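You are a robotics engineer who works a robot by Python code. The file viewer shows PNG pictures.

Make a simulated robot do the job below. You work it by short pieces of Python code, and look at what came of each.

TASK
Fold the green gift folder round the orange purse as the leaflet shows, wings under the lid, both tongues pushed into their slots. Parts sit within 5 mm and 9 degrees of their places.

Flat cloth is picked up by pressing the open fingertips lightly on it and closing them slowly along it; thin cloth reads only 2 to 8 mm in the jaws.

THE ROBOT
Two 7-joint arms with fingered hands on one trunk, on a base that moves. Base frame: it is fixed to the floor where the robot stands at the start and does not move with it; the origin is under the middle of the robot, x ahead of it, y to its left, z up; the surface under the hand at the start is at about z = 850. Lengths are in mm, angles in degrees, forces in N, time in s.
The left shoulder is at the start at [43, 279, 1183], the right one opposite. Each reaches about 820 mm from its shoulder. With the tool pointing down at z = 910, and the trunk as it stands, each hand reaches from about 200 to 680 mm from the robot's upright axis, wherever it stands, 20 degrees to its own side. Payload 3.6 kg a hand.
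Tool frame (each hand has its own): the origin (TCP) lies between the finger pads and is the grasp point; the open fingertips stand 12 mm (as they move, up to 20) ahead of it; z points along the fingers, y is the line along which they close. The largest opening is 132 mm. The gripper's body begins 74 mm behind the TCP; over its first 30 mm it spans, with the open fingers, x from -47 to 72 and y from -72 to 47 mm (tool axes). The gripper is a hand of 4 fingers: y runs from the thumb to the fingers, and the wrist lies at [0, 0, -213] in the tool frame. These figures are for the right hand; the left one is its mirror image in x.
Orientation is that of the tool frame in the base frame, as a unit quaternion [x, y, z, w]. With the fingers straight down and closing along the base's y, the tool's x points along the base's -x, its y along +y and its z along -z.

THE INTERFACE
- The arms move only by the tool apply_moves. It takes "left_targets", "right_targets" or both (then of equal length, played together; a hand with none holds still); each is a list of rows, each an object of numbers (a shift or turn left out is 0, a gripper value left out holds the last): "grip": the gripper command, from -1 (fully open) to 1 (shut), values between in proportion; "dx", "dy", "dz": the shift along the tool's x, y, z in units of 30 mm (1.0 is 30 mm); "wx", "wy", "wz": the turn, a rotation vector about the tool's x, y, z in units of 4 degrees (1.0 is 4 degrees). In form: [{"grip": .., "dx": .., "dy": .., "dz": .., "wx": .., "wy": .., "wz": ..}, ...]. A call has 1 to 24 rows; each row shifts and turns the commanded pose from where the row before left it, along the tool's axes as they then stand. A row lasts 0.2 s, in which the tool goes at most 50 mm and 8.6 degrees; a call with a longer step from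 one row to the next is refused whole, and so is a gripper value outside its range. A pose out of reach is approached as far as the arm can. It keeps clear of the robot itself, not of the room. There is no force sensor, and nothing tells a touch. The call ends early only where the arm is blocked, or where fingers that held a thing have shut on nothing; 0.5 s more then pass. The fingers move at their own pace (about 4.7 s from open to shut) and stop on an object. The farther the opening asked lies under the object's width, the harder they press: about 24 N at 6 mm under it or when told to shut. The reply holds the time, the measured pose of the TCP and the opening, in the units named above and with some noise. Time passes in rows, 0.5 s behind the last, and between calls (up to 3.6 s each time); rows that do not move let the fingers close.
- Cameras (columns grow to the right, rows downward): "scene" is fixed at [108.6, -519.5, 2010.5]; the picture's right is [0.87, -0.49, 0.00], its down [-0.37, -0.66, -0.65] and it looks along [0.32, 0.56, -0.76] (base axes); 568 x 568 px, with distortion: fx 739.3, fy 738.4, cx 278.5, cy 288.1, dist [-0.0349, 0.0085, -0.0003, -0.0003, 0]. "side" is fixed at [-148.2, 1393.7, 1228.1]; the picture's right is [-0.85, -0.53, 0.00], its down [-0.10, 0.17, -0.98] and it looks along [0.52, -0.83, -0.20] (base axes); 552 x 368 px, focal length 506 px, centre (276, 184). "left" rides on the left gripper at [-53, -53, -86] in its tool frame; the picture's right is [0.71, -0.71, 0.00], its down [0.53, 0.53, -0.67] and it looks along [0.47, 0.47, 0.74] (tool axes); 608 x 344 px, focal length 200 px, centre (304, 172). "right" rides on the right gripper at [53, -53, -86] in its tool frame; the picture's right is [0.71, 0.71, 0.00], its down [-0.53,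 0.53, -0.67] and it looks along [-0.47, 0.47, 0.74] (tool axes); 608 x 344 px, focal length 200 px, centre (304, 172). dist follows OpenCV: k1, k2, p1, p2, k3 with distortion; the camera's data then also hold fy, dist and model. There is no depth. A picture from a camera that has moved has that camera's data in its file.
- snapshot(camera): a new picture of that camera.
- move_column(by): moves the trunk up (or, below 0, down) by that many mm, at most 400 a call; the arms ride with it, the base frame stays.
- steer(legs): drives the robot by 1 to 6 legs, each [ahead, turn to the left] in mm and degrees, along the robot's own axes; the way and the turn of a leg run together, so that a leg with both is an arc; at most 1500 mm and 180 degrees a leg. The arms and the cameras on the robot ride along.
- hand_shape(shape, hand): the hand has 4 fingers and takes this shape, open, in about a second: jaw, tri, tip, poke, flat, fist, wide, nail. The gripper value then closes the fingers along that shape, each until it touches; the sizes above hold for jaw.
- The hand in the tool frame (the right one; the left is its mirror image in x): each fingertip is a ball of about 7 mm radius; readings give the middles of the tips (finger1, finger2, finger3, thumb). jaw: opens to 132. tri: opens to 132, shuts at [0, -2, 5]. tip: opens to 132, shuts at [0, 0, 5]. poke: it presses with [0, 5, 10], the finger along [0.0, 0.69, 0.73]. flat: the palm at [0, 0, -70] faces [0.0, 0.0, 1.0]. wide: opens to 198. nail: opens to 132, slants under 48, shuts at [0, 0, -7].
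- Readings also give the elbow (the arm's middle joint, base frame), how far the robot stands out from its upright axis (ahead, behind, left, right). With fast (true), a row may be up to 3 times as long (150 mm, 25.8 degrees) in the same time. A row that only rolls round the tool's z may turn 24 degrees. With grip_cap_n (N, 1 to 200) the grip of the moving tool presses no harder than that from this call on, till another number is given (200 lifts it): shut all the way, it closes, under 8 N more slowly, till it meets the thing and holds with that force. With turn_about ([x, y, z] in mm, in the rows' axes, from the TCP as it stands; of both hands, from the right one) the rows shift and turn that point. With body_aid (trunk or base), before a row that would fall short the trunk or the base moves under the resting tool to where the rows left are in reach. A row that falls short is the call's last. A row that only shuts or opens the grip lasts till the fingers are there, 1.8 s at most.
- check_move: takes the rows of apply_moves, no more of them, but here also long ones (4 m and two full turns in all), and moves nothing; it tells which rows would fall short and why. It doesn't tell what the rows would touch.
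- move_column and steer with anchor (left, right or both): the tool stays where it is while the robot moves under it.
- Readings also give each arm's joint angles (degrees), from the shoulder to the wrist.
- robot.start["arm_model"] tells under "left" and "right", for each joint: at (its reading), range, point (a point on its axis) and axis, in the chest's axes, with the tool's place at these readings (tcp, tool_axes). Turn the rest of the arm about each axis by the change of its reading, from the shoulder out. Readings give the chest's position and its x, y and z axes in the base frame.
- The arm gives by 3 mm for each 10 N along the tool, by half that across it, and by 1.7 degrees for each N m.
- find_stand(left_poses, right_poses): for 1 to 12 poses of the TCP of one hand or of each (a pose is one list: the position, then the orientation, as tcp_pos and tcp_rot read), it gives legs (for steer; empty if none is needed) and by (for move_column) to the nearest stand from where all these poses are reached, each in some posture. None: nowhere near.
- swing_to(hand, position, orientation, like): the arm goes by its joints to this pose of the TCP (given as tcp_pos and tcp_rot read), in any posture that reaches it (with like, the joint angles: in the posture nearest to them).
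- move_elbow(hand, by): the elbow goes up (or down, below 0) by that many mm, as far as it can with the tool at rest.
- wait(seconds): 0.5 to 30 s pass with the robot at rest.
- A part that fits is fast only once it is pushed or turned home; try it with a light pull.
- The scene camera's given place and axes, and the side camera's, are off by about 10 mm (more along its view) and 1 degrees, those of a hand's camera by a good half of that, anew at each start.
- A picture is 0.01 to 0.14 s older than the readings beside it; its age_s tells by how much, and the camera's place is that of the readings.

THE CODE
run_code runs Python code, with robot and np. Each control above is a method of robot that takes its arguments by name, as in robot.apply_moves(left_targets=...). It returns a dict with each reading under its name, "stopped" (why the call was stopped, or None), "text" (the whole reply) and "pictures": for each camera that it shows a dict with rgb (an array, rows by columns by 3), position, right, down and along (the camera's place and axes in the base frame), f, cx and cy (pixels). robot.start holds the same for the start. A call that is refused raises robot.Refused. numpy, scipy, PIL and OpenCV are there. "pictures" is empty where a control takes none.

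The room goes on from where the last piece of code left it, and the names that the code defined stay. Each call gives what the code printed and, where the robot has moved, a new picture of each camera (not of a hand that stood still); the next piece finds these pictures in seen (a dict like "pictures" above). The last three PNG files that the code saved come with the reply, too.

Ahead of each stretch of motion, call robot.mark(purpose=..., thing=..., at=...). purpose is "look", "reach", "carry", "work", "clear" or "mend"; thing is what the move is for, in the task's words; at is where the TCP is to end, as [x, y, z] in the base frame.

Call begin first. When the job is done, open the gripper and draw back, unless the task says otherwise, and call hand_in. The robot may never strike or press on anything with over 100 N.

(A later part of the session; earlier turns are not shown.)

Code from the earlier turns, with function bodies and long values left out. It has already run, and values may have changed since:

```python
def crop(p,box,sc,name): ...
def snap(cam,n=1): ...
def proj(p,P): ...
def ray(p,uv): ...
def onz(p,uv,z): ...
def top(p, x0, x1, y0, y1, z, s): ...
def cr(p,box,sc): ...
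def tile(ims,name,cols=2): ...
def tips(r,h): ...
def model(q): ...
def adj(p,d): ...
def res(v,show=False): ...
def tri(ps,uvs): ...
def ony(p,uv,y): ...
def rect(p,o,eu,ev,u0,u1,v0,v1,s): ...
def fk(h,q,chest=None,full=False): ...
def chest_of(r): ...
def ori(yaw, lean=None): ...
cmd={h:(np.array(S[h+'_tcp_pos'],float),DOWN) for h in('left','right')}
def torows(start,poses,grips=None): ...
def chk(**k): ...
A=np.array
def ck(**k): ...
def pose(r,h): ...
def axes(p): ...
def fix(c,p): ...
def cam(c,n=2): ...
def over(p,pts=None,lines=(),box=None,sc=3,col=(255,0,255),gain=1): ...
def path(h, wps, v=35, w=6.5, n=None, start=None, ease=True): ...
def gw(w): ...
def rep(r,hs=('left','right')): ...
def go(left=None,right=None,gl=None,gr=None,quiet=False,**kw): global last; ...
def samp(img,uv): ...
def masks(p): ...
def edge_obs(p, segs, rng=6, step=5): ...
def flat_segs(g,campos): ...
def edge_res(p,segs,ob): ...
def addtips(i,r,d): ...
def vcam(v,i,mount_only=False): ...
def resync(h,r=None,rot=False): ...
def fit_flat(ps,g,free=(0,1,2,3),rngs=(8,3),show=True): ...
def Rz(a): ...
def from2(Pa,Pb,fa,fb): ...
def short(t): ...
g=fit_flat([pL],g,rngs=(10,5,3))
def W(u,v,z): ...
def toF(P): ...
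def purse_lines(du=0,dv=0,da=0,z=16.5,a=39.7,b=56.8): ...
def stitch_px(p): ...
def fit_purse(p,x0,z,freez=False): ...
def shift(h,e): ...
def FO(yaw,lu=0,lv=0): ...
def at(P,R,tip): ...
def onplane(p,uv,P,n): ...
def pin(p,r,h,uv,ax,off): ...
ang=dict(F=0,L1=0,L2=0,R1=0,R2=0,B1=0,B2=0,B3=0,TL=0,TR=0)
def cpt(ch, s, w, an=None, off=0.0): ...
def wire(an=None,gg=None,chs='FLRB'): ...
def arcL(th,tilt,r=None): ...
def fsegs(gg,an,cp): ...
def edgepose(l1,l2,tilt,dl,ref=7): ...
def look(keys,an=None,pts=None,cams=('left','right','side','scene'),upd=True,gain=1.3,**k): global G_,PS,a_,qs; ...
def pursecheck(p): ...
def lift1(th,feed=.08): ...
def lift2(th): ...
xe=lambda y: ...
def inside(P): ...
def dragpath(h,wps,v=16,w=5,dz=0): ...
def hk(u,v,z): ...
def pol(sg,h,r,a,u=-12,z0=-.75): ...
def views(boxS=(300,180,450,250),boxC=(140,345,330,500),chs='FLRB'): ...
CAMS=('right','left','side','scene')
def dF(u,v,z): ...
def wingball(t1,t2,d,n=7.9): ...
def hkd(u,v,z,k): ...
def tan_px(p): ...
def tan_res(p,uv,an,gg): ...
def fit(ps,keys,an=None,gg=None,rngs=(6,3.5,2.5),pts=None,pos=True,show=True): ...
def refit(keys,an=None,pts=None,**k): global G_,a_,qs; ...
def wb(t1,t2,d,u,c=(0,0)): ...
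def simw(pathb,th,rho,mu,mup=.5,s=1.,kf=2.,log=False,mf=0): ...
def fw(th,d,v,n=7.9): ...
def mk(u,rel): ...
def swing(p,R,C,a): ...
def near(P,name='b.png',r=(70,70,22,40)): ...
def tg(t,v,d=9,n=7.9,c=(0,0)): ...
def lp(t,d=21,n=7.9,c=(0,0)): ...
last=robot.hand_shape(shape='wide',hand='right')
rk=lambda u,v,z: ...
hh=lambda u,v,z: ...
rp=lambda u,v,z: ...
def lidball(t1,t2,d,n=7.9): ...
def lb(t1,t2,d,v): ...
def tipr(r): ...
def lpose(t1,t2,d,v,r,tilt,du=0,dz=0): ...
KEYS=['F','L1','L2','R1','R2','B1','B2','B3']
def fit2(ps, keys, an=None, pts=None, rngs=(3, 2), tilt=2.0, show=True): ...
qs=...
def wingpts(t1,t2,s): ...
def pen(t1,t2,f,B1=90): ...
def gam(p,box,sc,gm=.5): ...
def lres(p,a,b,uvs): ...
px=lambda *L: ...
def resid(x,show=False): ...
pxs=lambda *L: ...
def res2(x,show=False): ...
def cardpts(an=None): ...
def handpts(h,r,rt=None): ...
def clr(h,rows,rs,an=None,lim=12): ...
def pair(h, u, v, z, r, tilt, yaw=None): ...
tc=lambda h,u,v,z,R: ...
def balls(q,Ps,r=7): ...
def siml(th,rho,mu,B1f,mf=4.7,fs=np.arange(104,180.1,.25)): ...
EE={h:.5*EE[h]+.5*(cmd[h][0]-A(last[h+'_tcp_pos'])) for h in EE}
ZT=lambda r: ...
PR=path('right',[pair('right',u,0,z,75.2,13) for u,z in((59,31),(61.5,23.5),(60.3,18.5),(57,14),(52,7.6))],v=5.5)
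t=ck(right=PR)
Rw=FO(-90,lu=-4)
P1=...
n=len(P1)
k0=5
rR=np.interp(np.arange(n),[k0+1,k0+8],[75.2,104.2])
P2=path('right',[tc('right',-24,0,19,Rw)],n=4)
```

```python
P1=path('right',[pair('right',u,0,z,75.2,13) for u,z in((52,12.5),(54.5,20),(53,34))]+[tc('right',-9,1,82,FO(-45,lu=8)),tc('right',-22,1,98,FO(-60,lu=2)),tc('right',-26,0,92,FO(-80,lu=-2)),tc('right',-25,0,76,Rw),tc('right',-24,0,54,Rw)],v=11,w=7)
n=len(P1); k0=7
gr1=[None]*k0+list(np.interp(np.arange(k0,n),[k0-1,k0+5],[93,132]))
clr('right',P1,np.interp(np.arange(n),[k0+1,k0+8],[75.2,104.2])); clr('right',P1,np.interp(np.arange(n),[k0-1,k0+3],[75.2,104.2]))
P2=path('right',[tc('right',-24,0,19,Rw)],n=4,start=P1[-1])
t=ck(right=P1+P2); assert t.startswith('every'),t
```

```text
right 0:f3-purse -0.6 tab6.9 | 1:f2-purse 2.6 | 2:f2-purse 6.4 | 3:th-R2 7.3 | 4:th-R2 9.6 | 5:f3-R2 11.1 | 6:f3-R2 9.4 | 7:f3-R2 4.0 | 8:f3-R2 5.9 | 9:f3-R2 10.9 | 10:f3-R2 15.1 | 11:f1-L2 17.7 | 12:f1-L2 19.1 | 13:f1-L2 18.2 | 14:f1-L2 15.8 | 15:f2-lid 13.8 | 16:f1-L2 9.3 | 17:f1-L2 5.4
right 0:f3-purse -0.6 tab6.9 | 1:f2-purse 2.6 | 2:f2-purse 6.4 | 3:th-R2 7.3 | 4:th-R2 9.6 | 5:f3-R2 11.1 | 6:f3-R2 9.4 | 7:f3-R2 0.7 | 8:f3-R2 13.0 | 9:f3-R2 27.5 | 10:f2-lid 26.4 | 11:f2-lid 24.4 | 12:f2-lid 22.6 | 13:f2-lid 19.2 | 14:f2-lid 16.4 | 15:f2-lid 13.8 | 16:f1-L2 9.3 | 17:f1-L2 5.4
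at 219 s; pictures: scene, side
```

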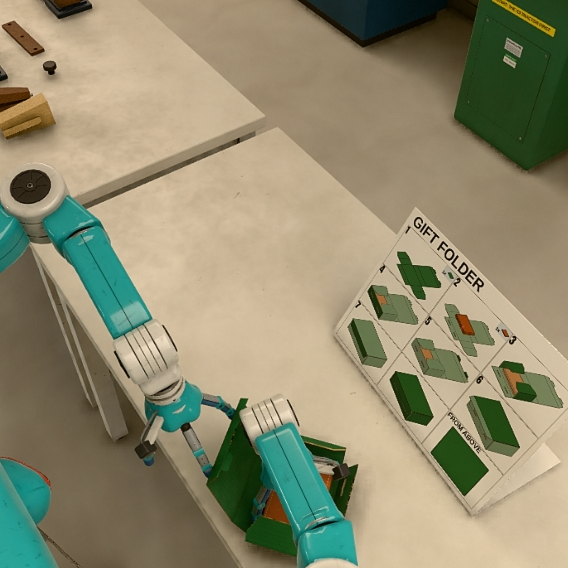

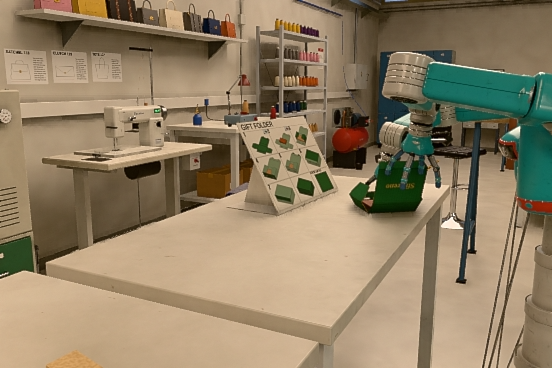

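```python
k0=8; gr1=[None]*k0+list(np.interp(np.arange(k0,n),[k0-1,k0+5],[93,132]))
robot.mark(purpose='work',thing='wings of the gift folder',at=[float(x) for x in P2[-1][0]])
go(right=P1+P2,gr=gr1)
look(KEYS,dict(L1=69,L2=77,R1=69,R2=80),cams=CAMS,rngs=(12,6,3.5,2.5)); pursecheck(qs[0]); print(toF(tips(last,'right')).round(1)); views((300,140,470,235),(150,380,370,568))
```

```text
right t 223.9 tcp [ 402.  -105.3  872.6] err [3.  1.1 3.7] rot err [0.2 0.3 0.2] w 195.6 [[103.9, 0.3, -18.8], [0.6, 103.2, -16.9], [-103.8, 0.0, -18.6], [-0.1, -102.4, -16.3]] q [71.7, 39.5, -72.5, 83.7, 84.1, -81.2, -68.8]
fit [382.4 -88.2 851.2 133.6] {'F': '56.3+-0.3', 'L1': '69.4+-0.6', 'L2': '78.1+-1.1', 'R1': '67.5+-0.8', 'R2': '76.3+-1.9', 'B1': '52.1+-0.5', 'B2': '21.3+-0.8', 'B3': '48.2+-2.4'} n [25, 11, 7, 21] [123, 107, 0, 0] med 0.54 cam [-2.2 -2.7 -0.2 -0.6 -0.3  0.3 -1.9 -0.8 -0.7]
purse [383.81 -87.56 134.14] 357 0.3
purse offset [-0.5 -1.4] 0.6
[[ -27.7  101.5   40.4]
 [  75.7   -1.2   46.1]
 [ -26.6 -106.2   39.8]
 [-129.2   -3.2   29.9]]
at 224 s; pictures: scene, right, side, a.png, b.png
```

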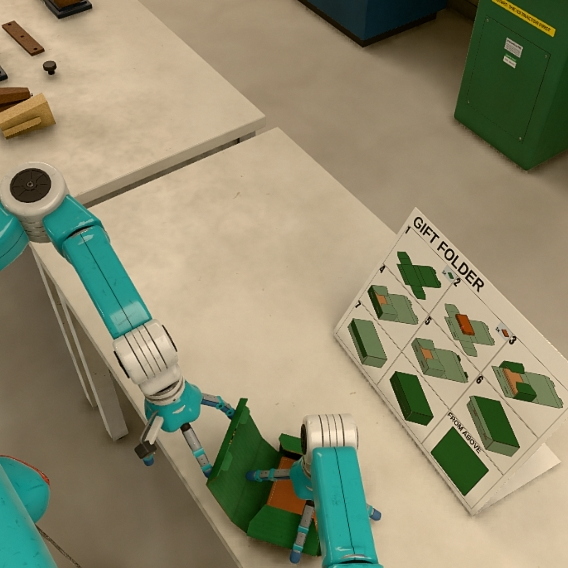

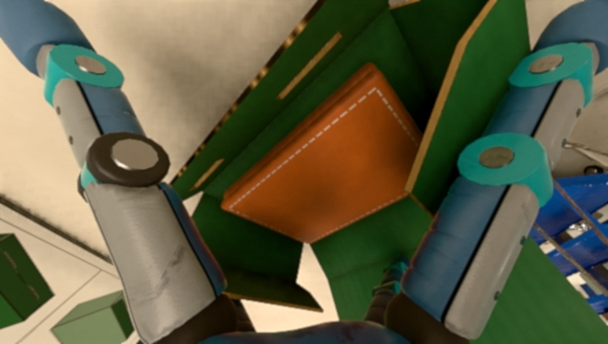

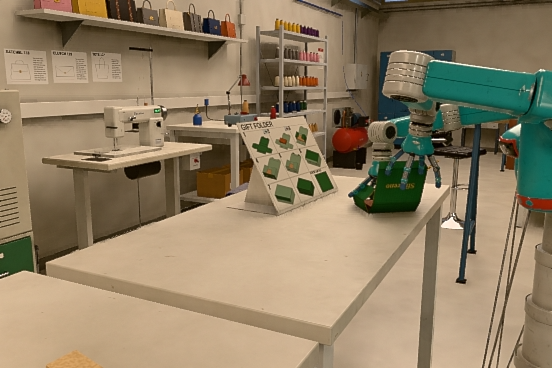

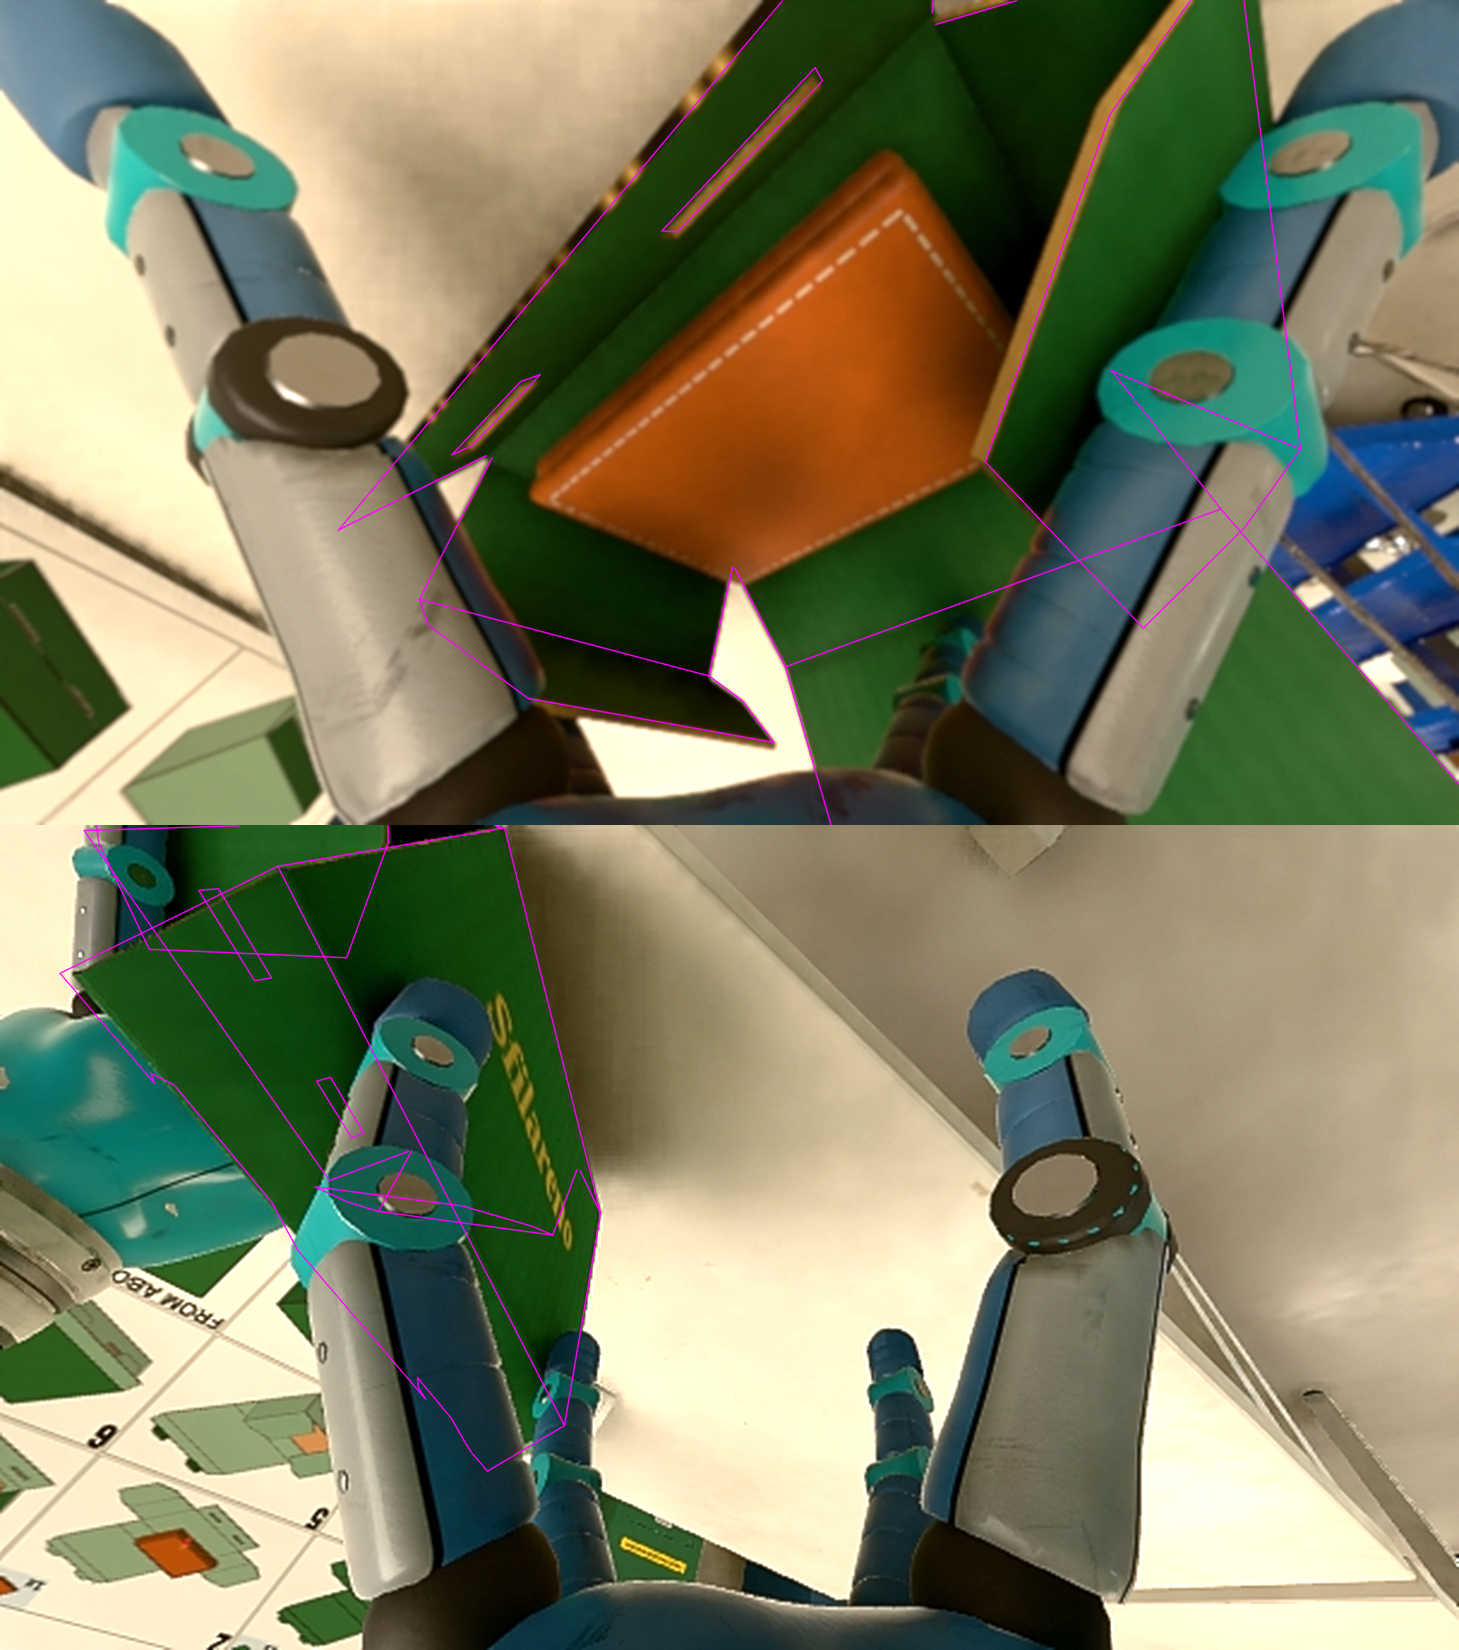

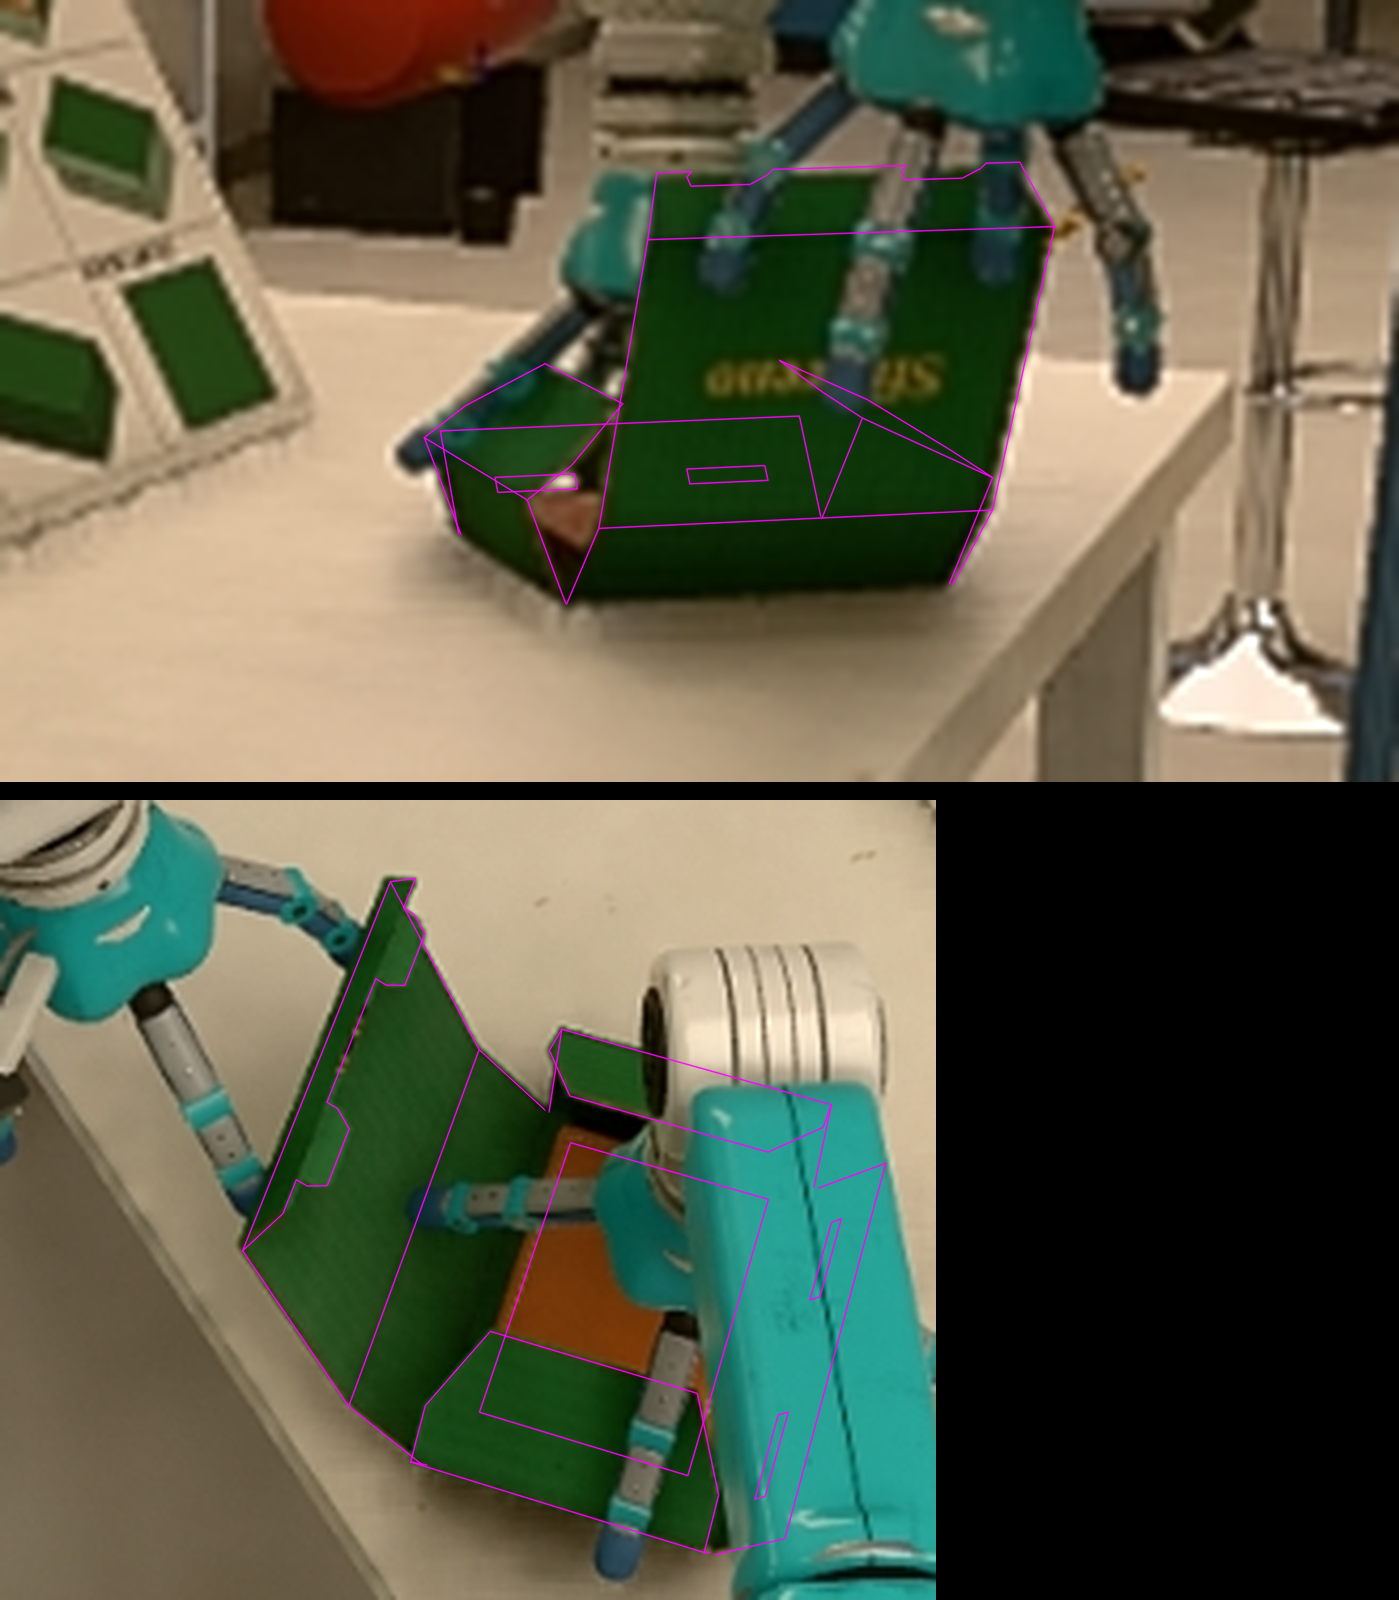

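```python
g[:4]=[384.3,-87.8,851,133.7]; Rr=FO(-90); HR=A([0,104.2,-17.7])
def rk(u,v,z,R=None): return at(W(u,v,z)+EE['right'],R or Rr,HR)
PR=path('right',[tc('right',-25,0,36,Rw),tc('right',-42,0,47,FO(-90,lu=-3)),rk(-20,0,62),rk(-80,0,52),rk(-95,0,38),rk(-92,0,24),rk(-80,0,16)],v=17,ease=False)
clr('right',PR,104.2,dict(L1=61,L2=67,R1=61,R2=70)); print(max((p+R.apply([-104,0,-18]))[0] for p,R in PR))
t=ck(right=PR); assert t.startswith('every'),t
robot.mark(purpose='reach',thing='front wall of the gift folder',at=[float(x) for x in PR[-1][0]])
go(right=PR)
look(KEYS,dict(L1=61,L2=67,R1=61,R2=70,B3=53),cams=CAMS); print(toF(tips(last,'right')).round(1)); views((300,140,470,235),(150,380,370,568)); pursecheck(qs[3])
```

```text
right 0:f1-L2 -3.3 | 1:f1-L2 5.0 | 2:f1-L2 10.8 | 3:f1-L2 18.7 | 4:f1-L2 30.3 | 5:f1-F 37.8 | 6:f2-purse 39.3 | 7:f2-purse 37.9 | 8:f2-F 29.4 | 9:f2-F 17.8 | 10:f2-F 9.1 | 11:f2-F 7.8 | 12:f2-F 8.3 | 13:f2-F 3.1 tab10.5
593.6286084779177
right t 227.2 tcp [ 512.4 -219.5  848.8] err [3.6 2.  0.6] rot err [ 0.3 -0.2 -0. ] w 196.2 [[103.9, 0.3, -18.8], [-0.6, 101.4, -15.1], [-103.8, 0.0, -18.6], [-0.1, -102.4, -16.3]] q [71.3, 40.0, -72.2, 55.9, 84.6, -78.5, -96.5]
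fit [383.6 -87.3 850.3 133.3] {'F': '57.6+-0.5', 'L1': '68.3+-0.4', 'L2': '67.2+-0.8', 'R1': '55.5+-1.0', 'R2': '84.6+-2.6', 'B1': '52.1+-0.7', 'B2': '21.3+-1.1', 'B3': '41.0+-2.9'} n [22, 25, 10, 31] [142, 147, 0, 0] med 0.58 cam [-1.2 -1.1 -0.1  0.4  0.1  0.4 -1.1 -0.4 -0.3]
[[-184.9  100.9   16.6]
 [ -83.1   -2.9   13.8]
 [-183.8 -106.8   17.8]
 [-286.9   -3.8   14.6]]
purse [385.59 -84.84 134.19] 60 0.34
purse offset [ 0.5 -3.1] 0.9
at 227 s; pictures: scene, right, side, a.png, b.png
```

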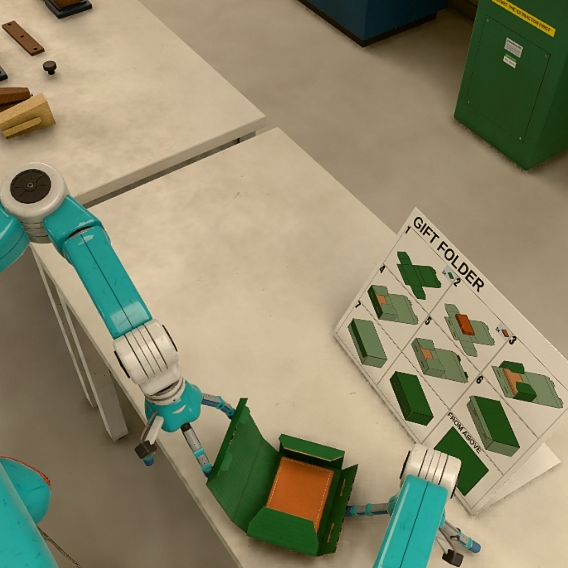

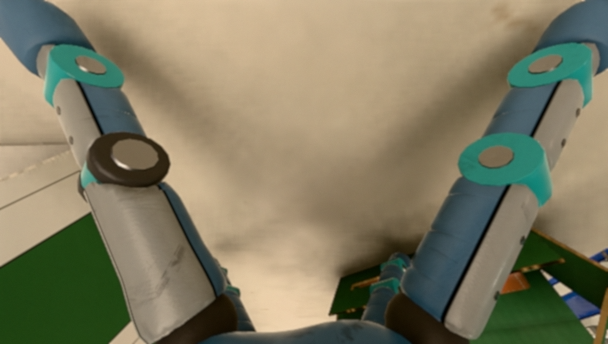

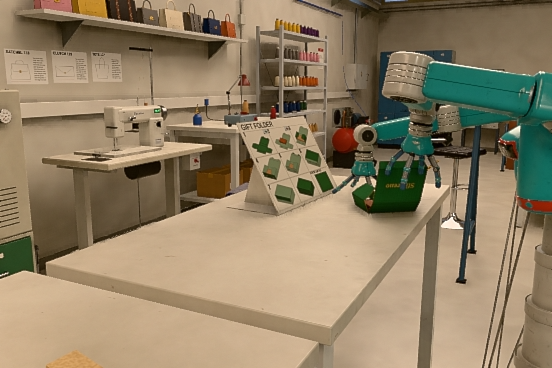

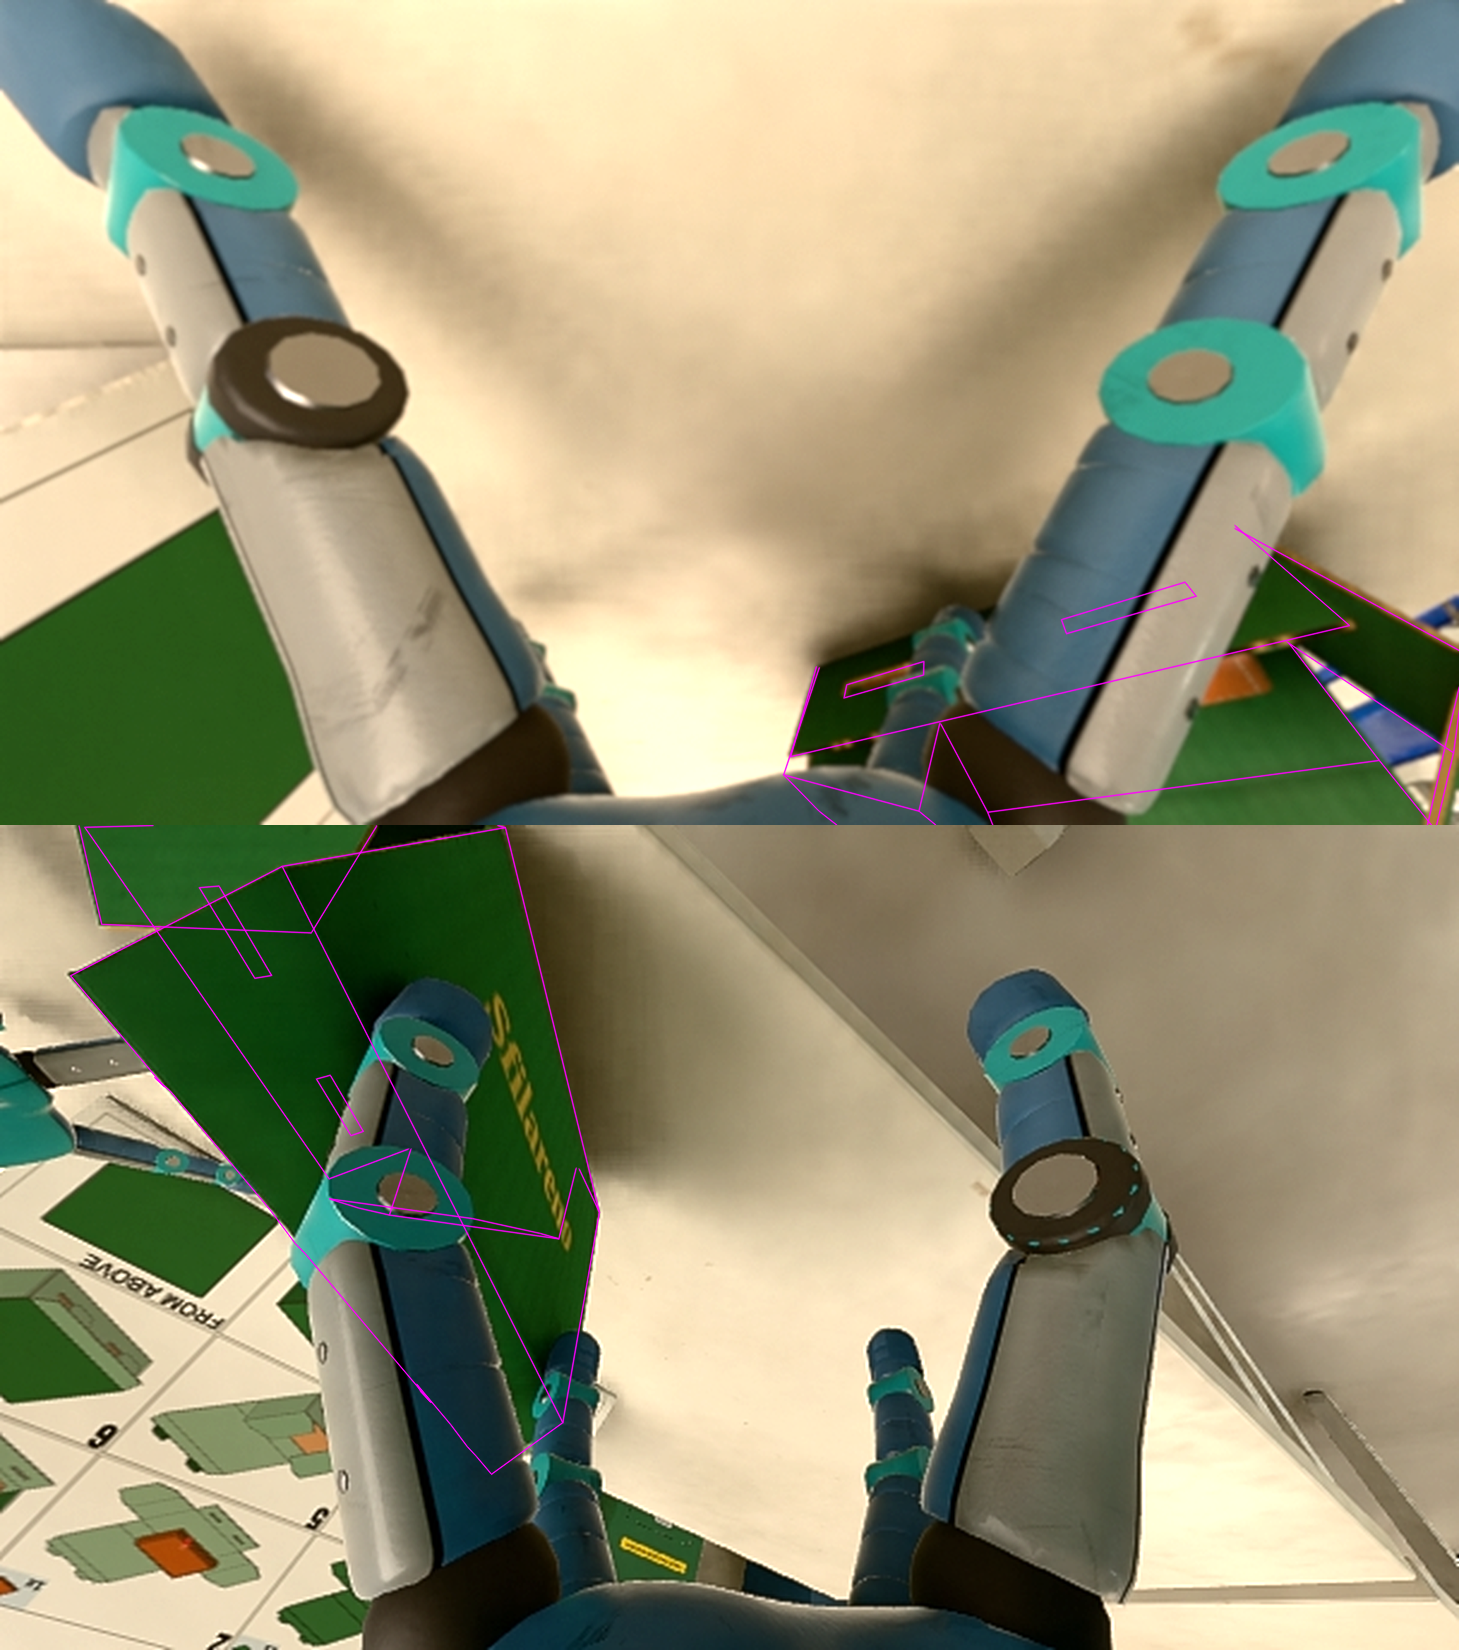

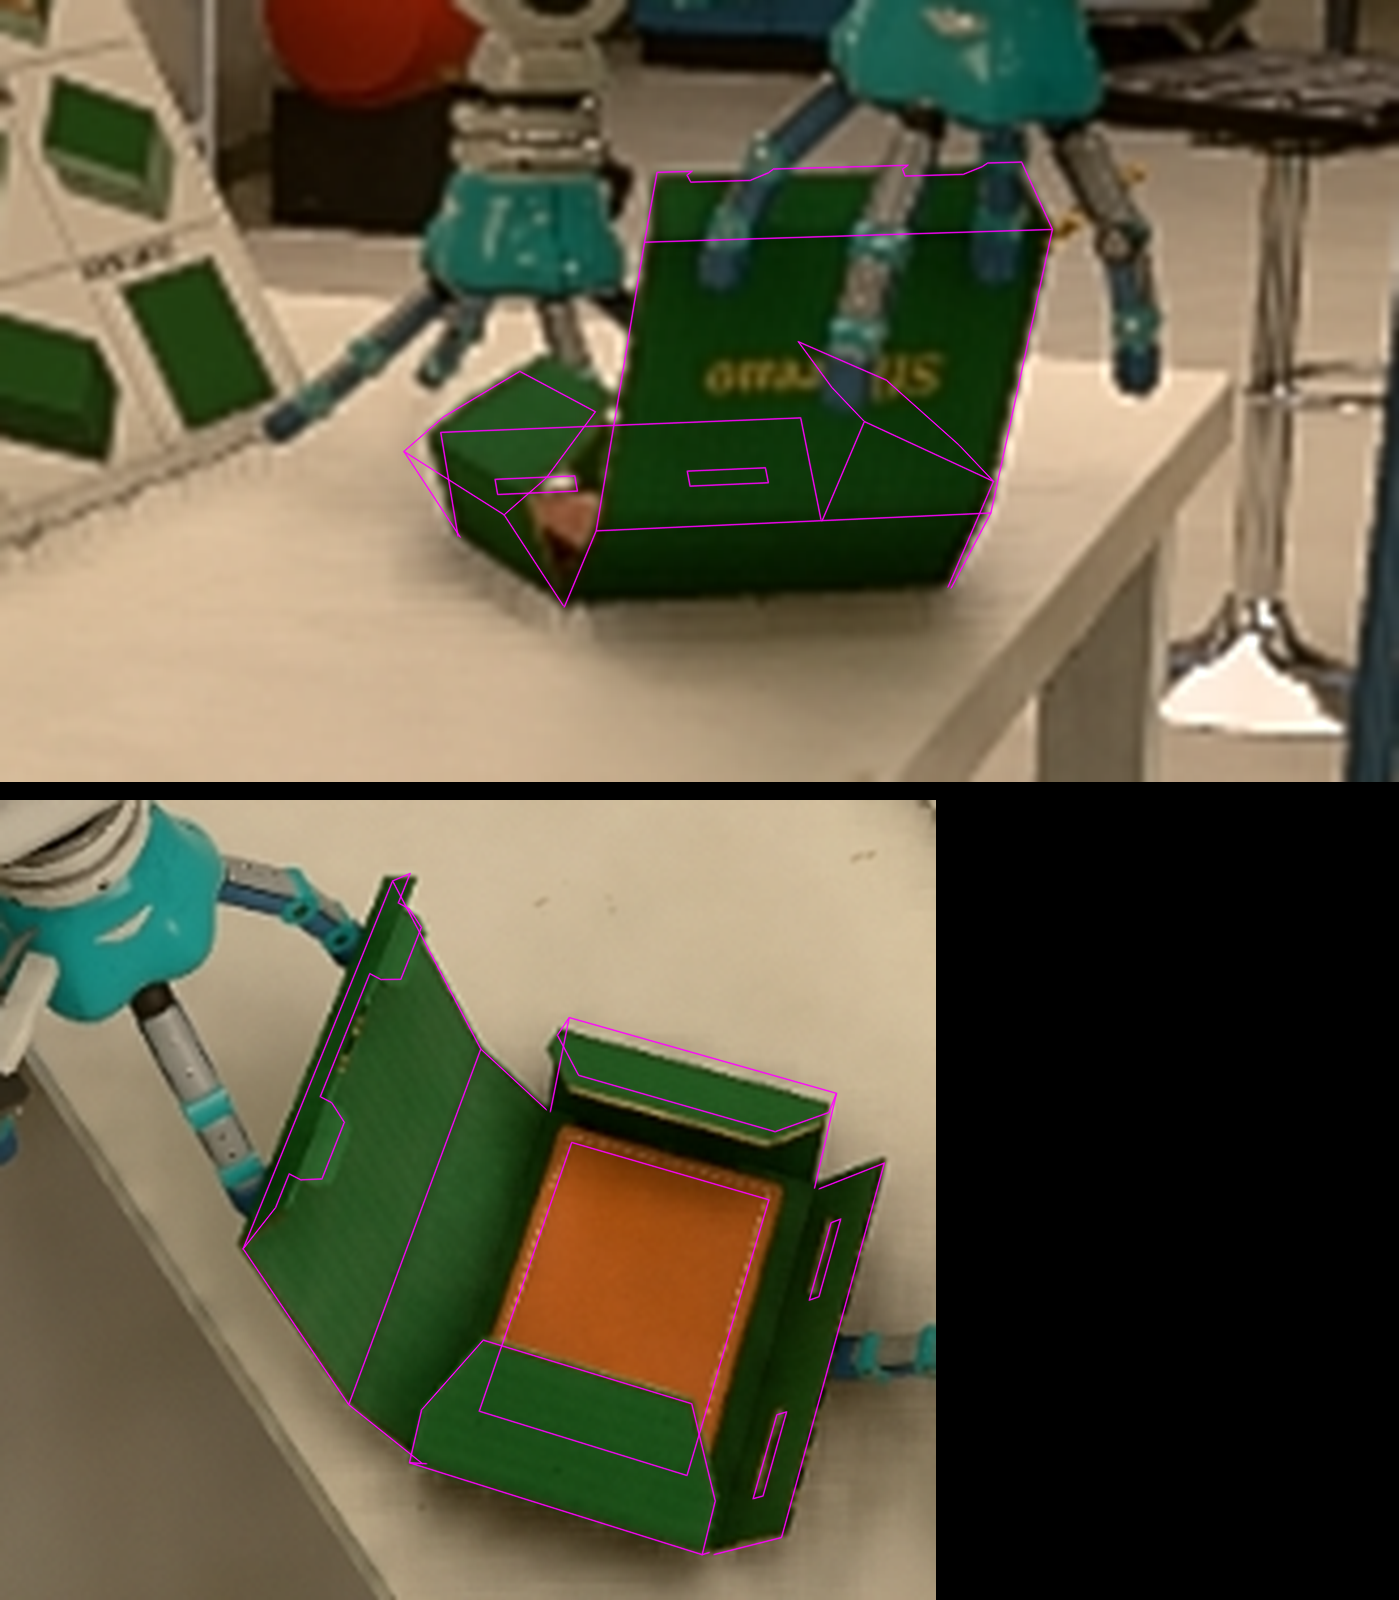

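```python
g[2]=851; refit(KEYS,dict(R1=68,R2=69,B3=52)); pursecheck(qs[3]); views((300,140,470,235),(150,380,370,568))
for nm,B1f in(('lip',lambda f:np.interp(f,[115,133,148,158,165,180],[70,72,77,82,88,90])),('face',lambda f:88),('face92',lambda f:92)):
  for mu in(.15,.35,.6):
    print(nm,mu,siml([68,67.5],[62,62],mu,B1f,mf=6))
print(toF(tips(last,'left')).round(1), cmd['left'][0]-last['left_tcp_pos'], cmd['right'][0]-last['right_tcp_pos'])
```

```text
fit [383.7 -87.3 850.4 133.2] {'F': '57.7+-0.5', 'L1': '68.3+-0.4', 'L2': '67.5+-0.8', 'R1': '55.5+-1.0', 'R2': '85.4+-2.4', 'B1': '51.6+-0.8', 'B2': '22.1+-1.1', 'B3': '40.0+-3.3'} n [21, 21, 12, 28] [142, 150, 0, 0] med 0.57 cam [-1.2 -0.9 -0.2 -0.1 -0.   0.3 -1.1 -0.7 -0.6]
purse [385.52 -85.27 134.19] 60 0.34
purse offset [ 0.2 -2.8] 1.0
lip 0.15 f120:(68,68 F0.0) f130:(68,68 F0.0) f140:(68,81 F1.9) f150:(76,86 F1.7) f160:(79,90 F3.2) f170:(80,95 F2.5) f180:(85,95 F1.5) scmax 22
lip 0.35 f120:(68,68 F0.0) f130:(68,68 F0.0) f140:(66,82 F2.8) f150:(67,92 F2.5) f160:(75,94 F1.9) f170:(78,96 F1.8) f180:(81,97 F1.7) scmax 22
lip 0.6 f120:(68,68 F0.0) f130:(68,68 F0.0) f140:(62,83 F4.9) f150:(60,95 F4.0) f160:(62,102 F3.0) f170:(67,105 F2.5) f180:(69,107 F2.2) scmax 24
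face 0.15 f120:(59,73 F5.2) f130:(56,87 F3.6) f140:(62,93 F3.4) f150:(68,95 F3.1) f160:(73,96 F2.8) f170:(79,96 F1.5) f180:(83,96 F1.4) scmax 33
face 0.35 f120:(63,72 F7.2) f130:(59,84 F6.4) f140:(58,95 F4.0) f150:(61,100 F2.7) f160:(69,100 F1.8) f170:(74,100 F1.7) f180:(79,100 F1.7) scmax 27
face 0.6 f120:(65,72 F8.6) f130:(62,80 F11.3) f140:(57,94 F8.1) f150:(55,102 F5.4) f160:(55,107 F3.9) f170:(55,112 F3.2) f180:(56,115 F2.9) scmax 26
face92 0.15 f120:(47,79 F7.0) f130:(49,94 F4.6) f140:(56,99 F4.2) f150:(63,101 F3.7) f160:(69,101 F2.9) f170:(76,99 F1.5) f180:(80,99 F1.4) scmax 50
face92 0.35 f120:(53,77 F10.6) f130:(47,93 F8.0) f140:(46,103 F5.4) f150:(61,102 F2.1) f160:(68,102 F1.7) f170:(72,102 F1.6) f180:(76,102 F1.6) scmax 38
face92 0.6 f120:(58,75 F14.1) f130:(53,86 F16.5) f140:(48,99 F11.5) f150:(45,108 F7.4) f160:(44,113 F5.2) f170:(44,117 F4.1) f180:(44,120 F3.6) scmax 34
[[121.1  53.  132.4]
 [122.2 -47.1 133.4]
 [220.6 -48.  111.6]
 [219.3  54.6 111.9]] [ 1.4159029  -1.02392527  0.84982007] [-3.63233727 -1.95027976 -0.61411297]
at 227 s; pictures: a.png, b.png
```

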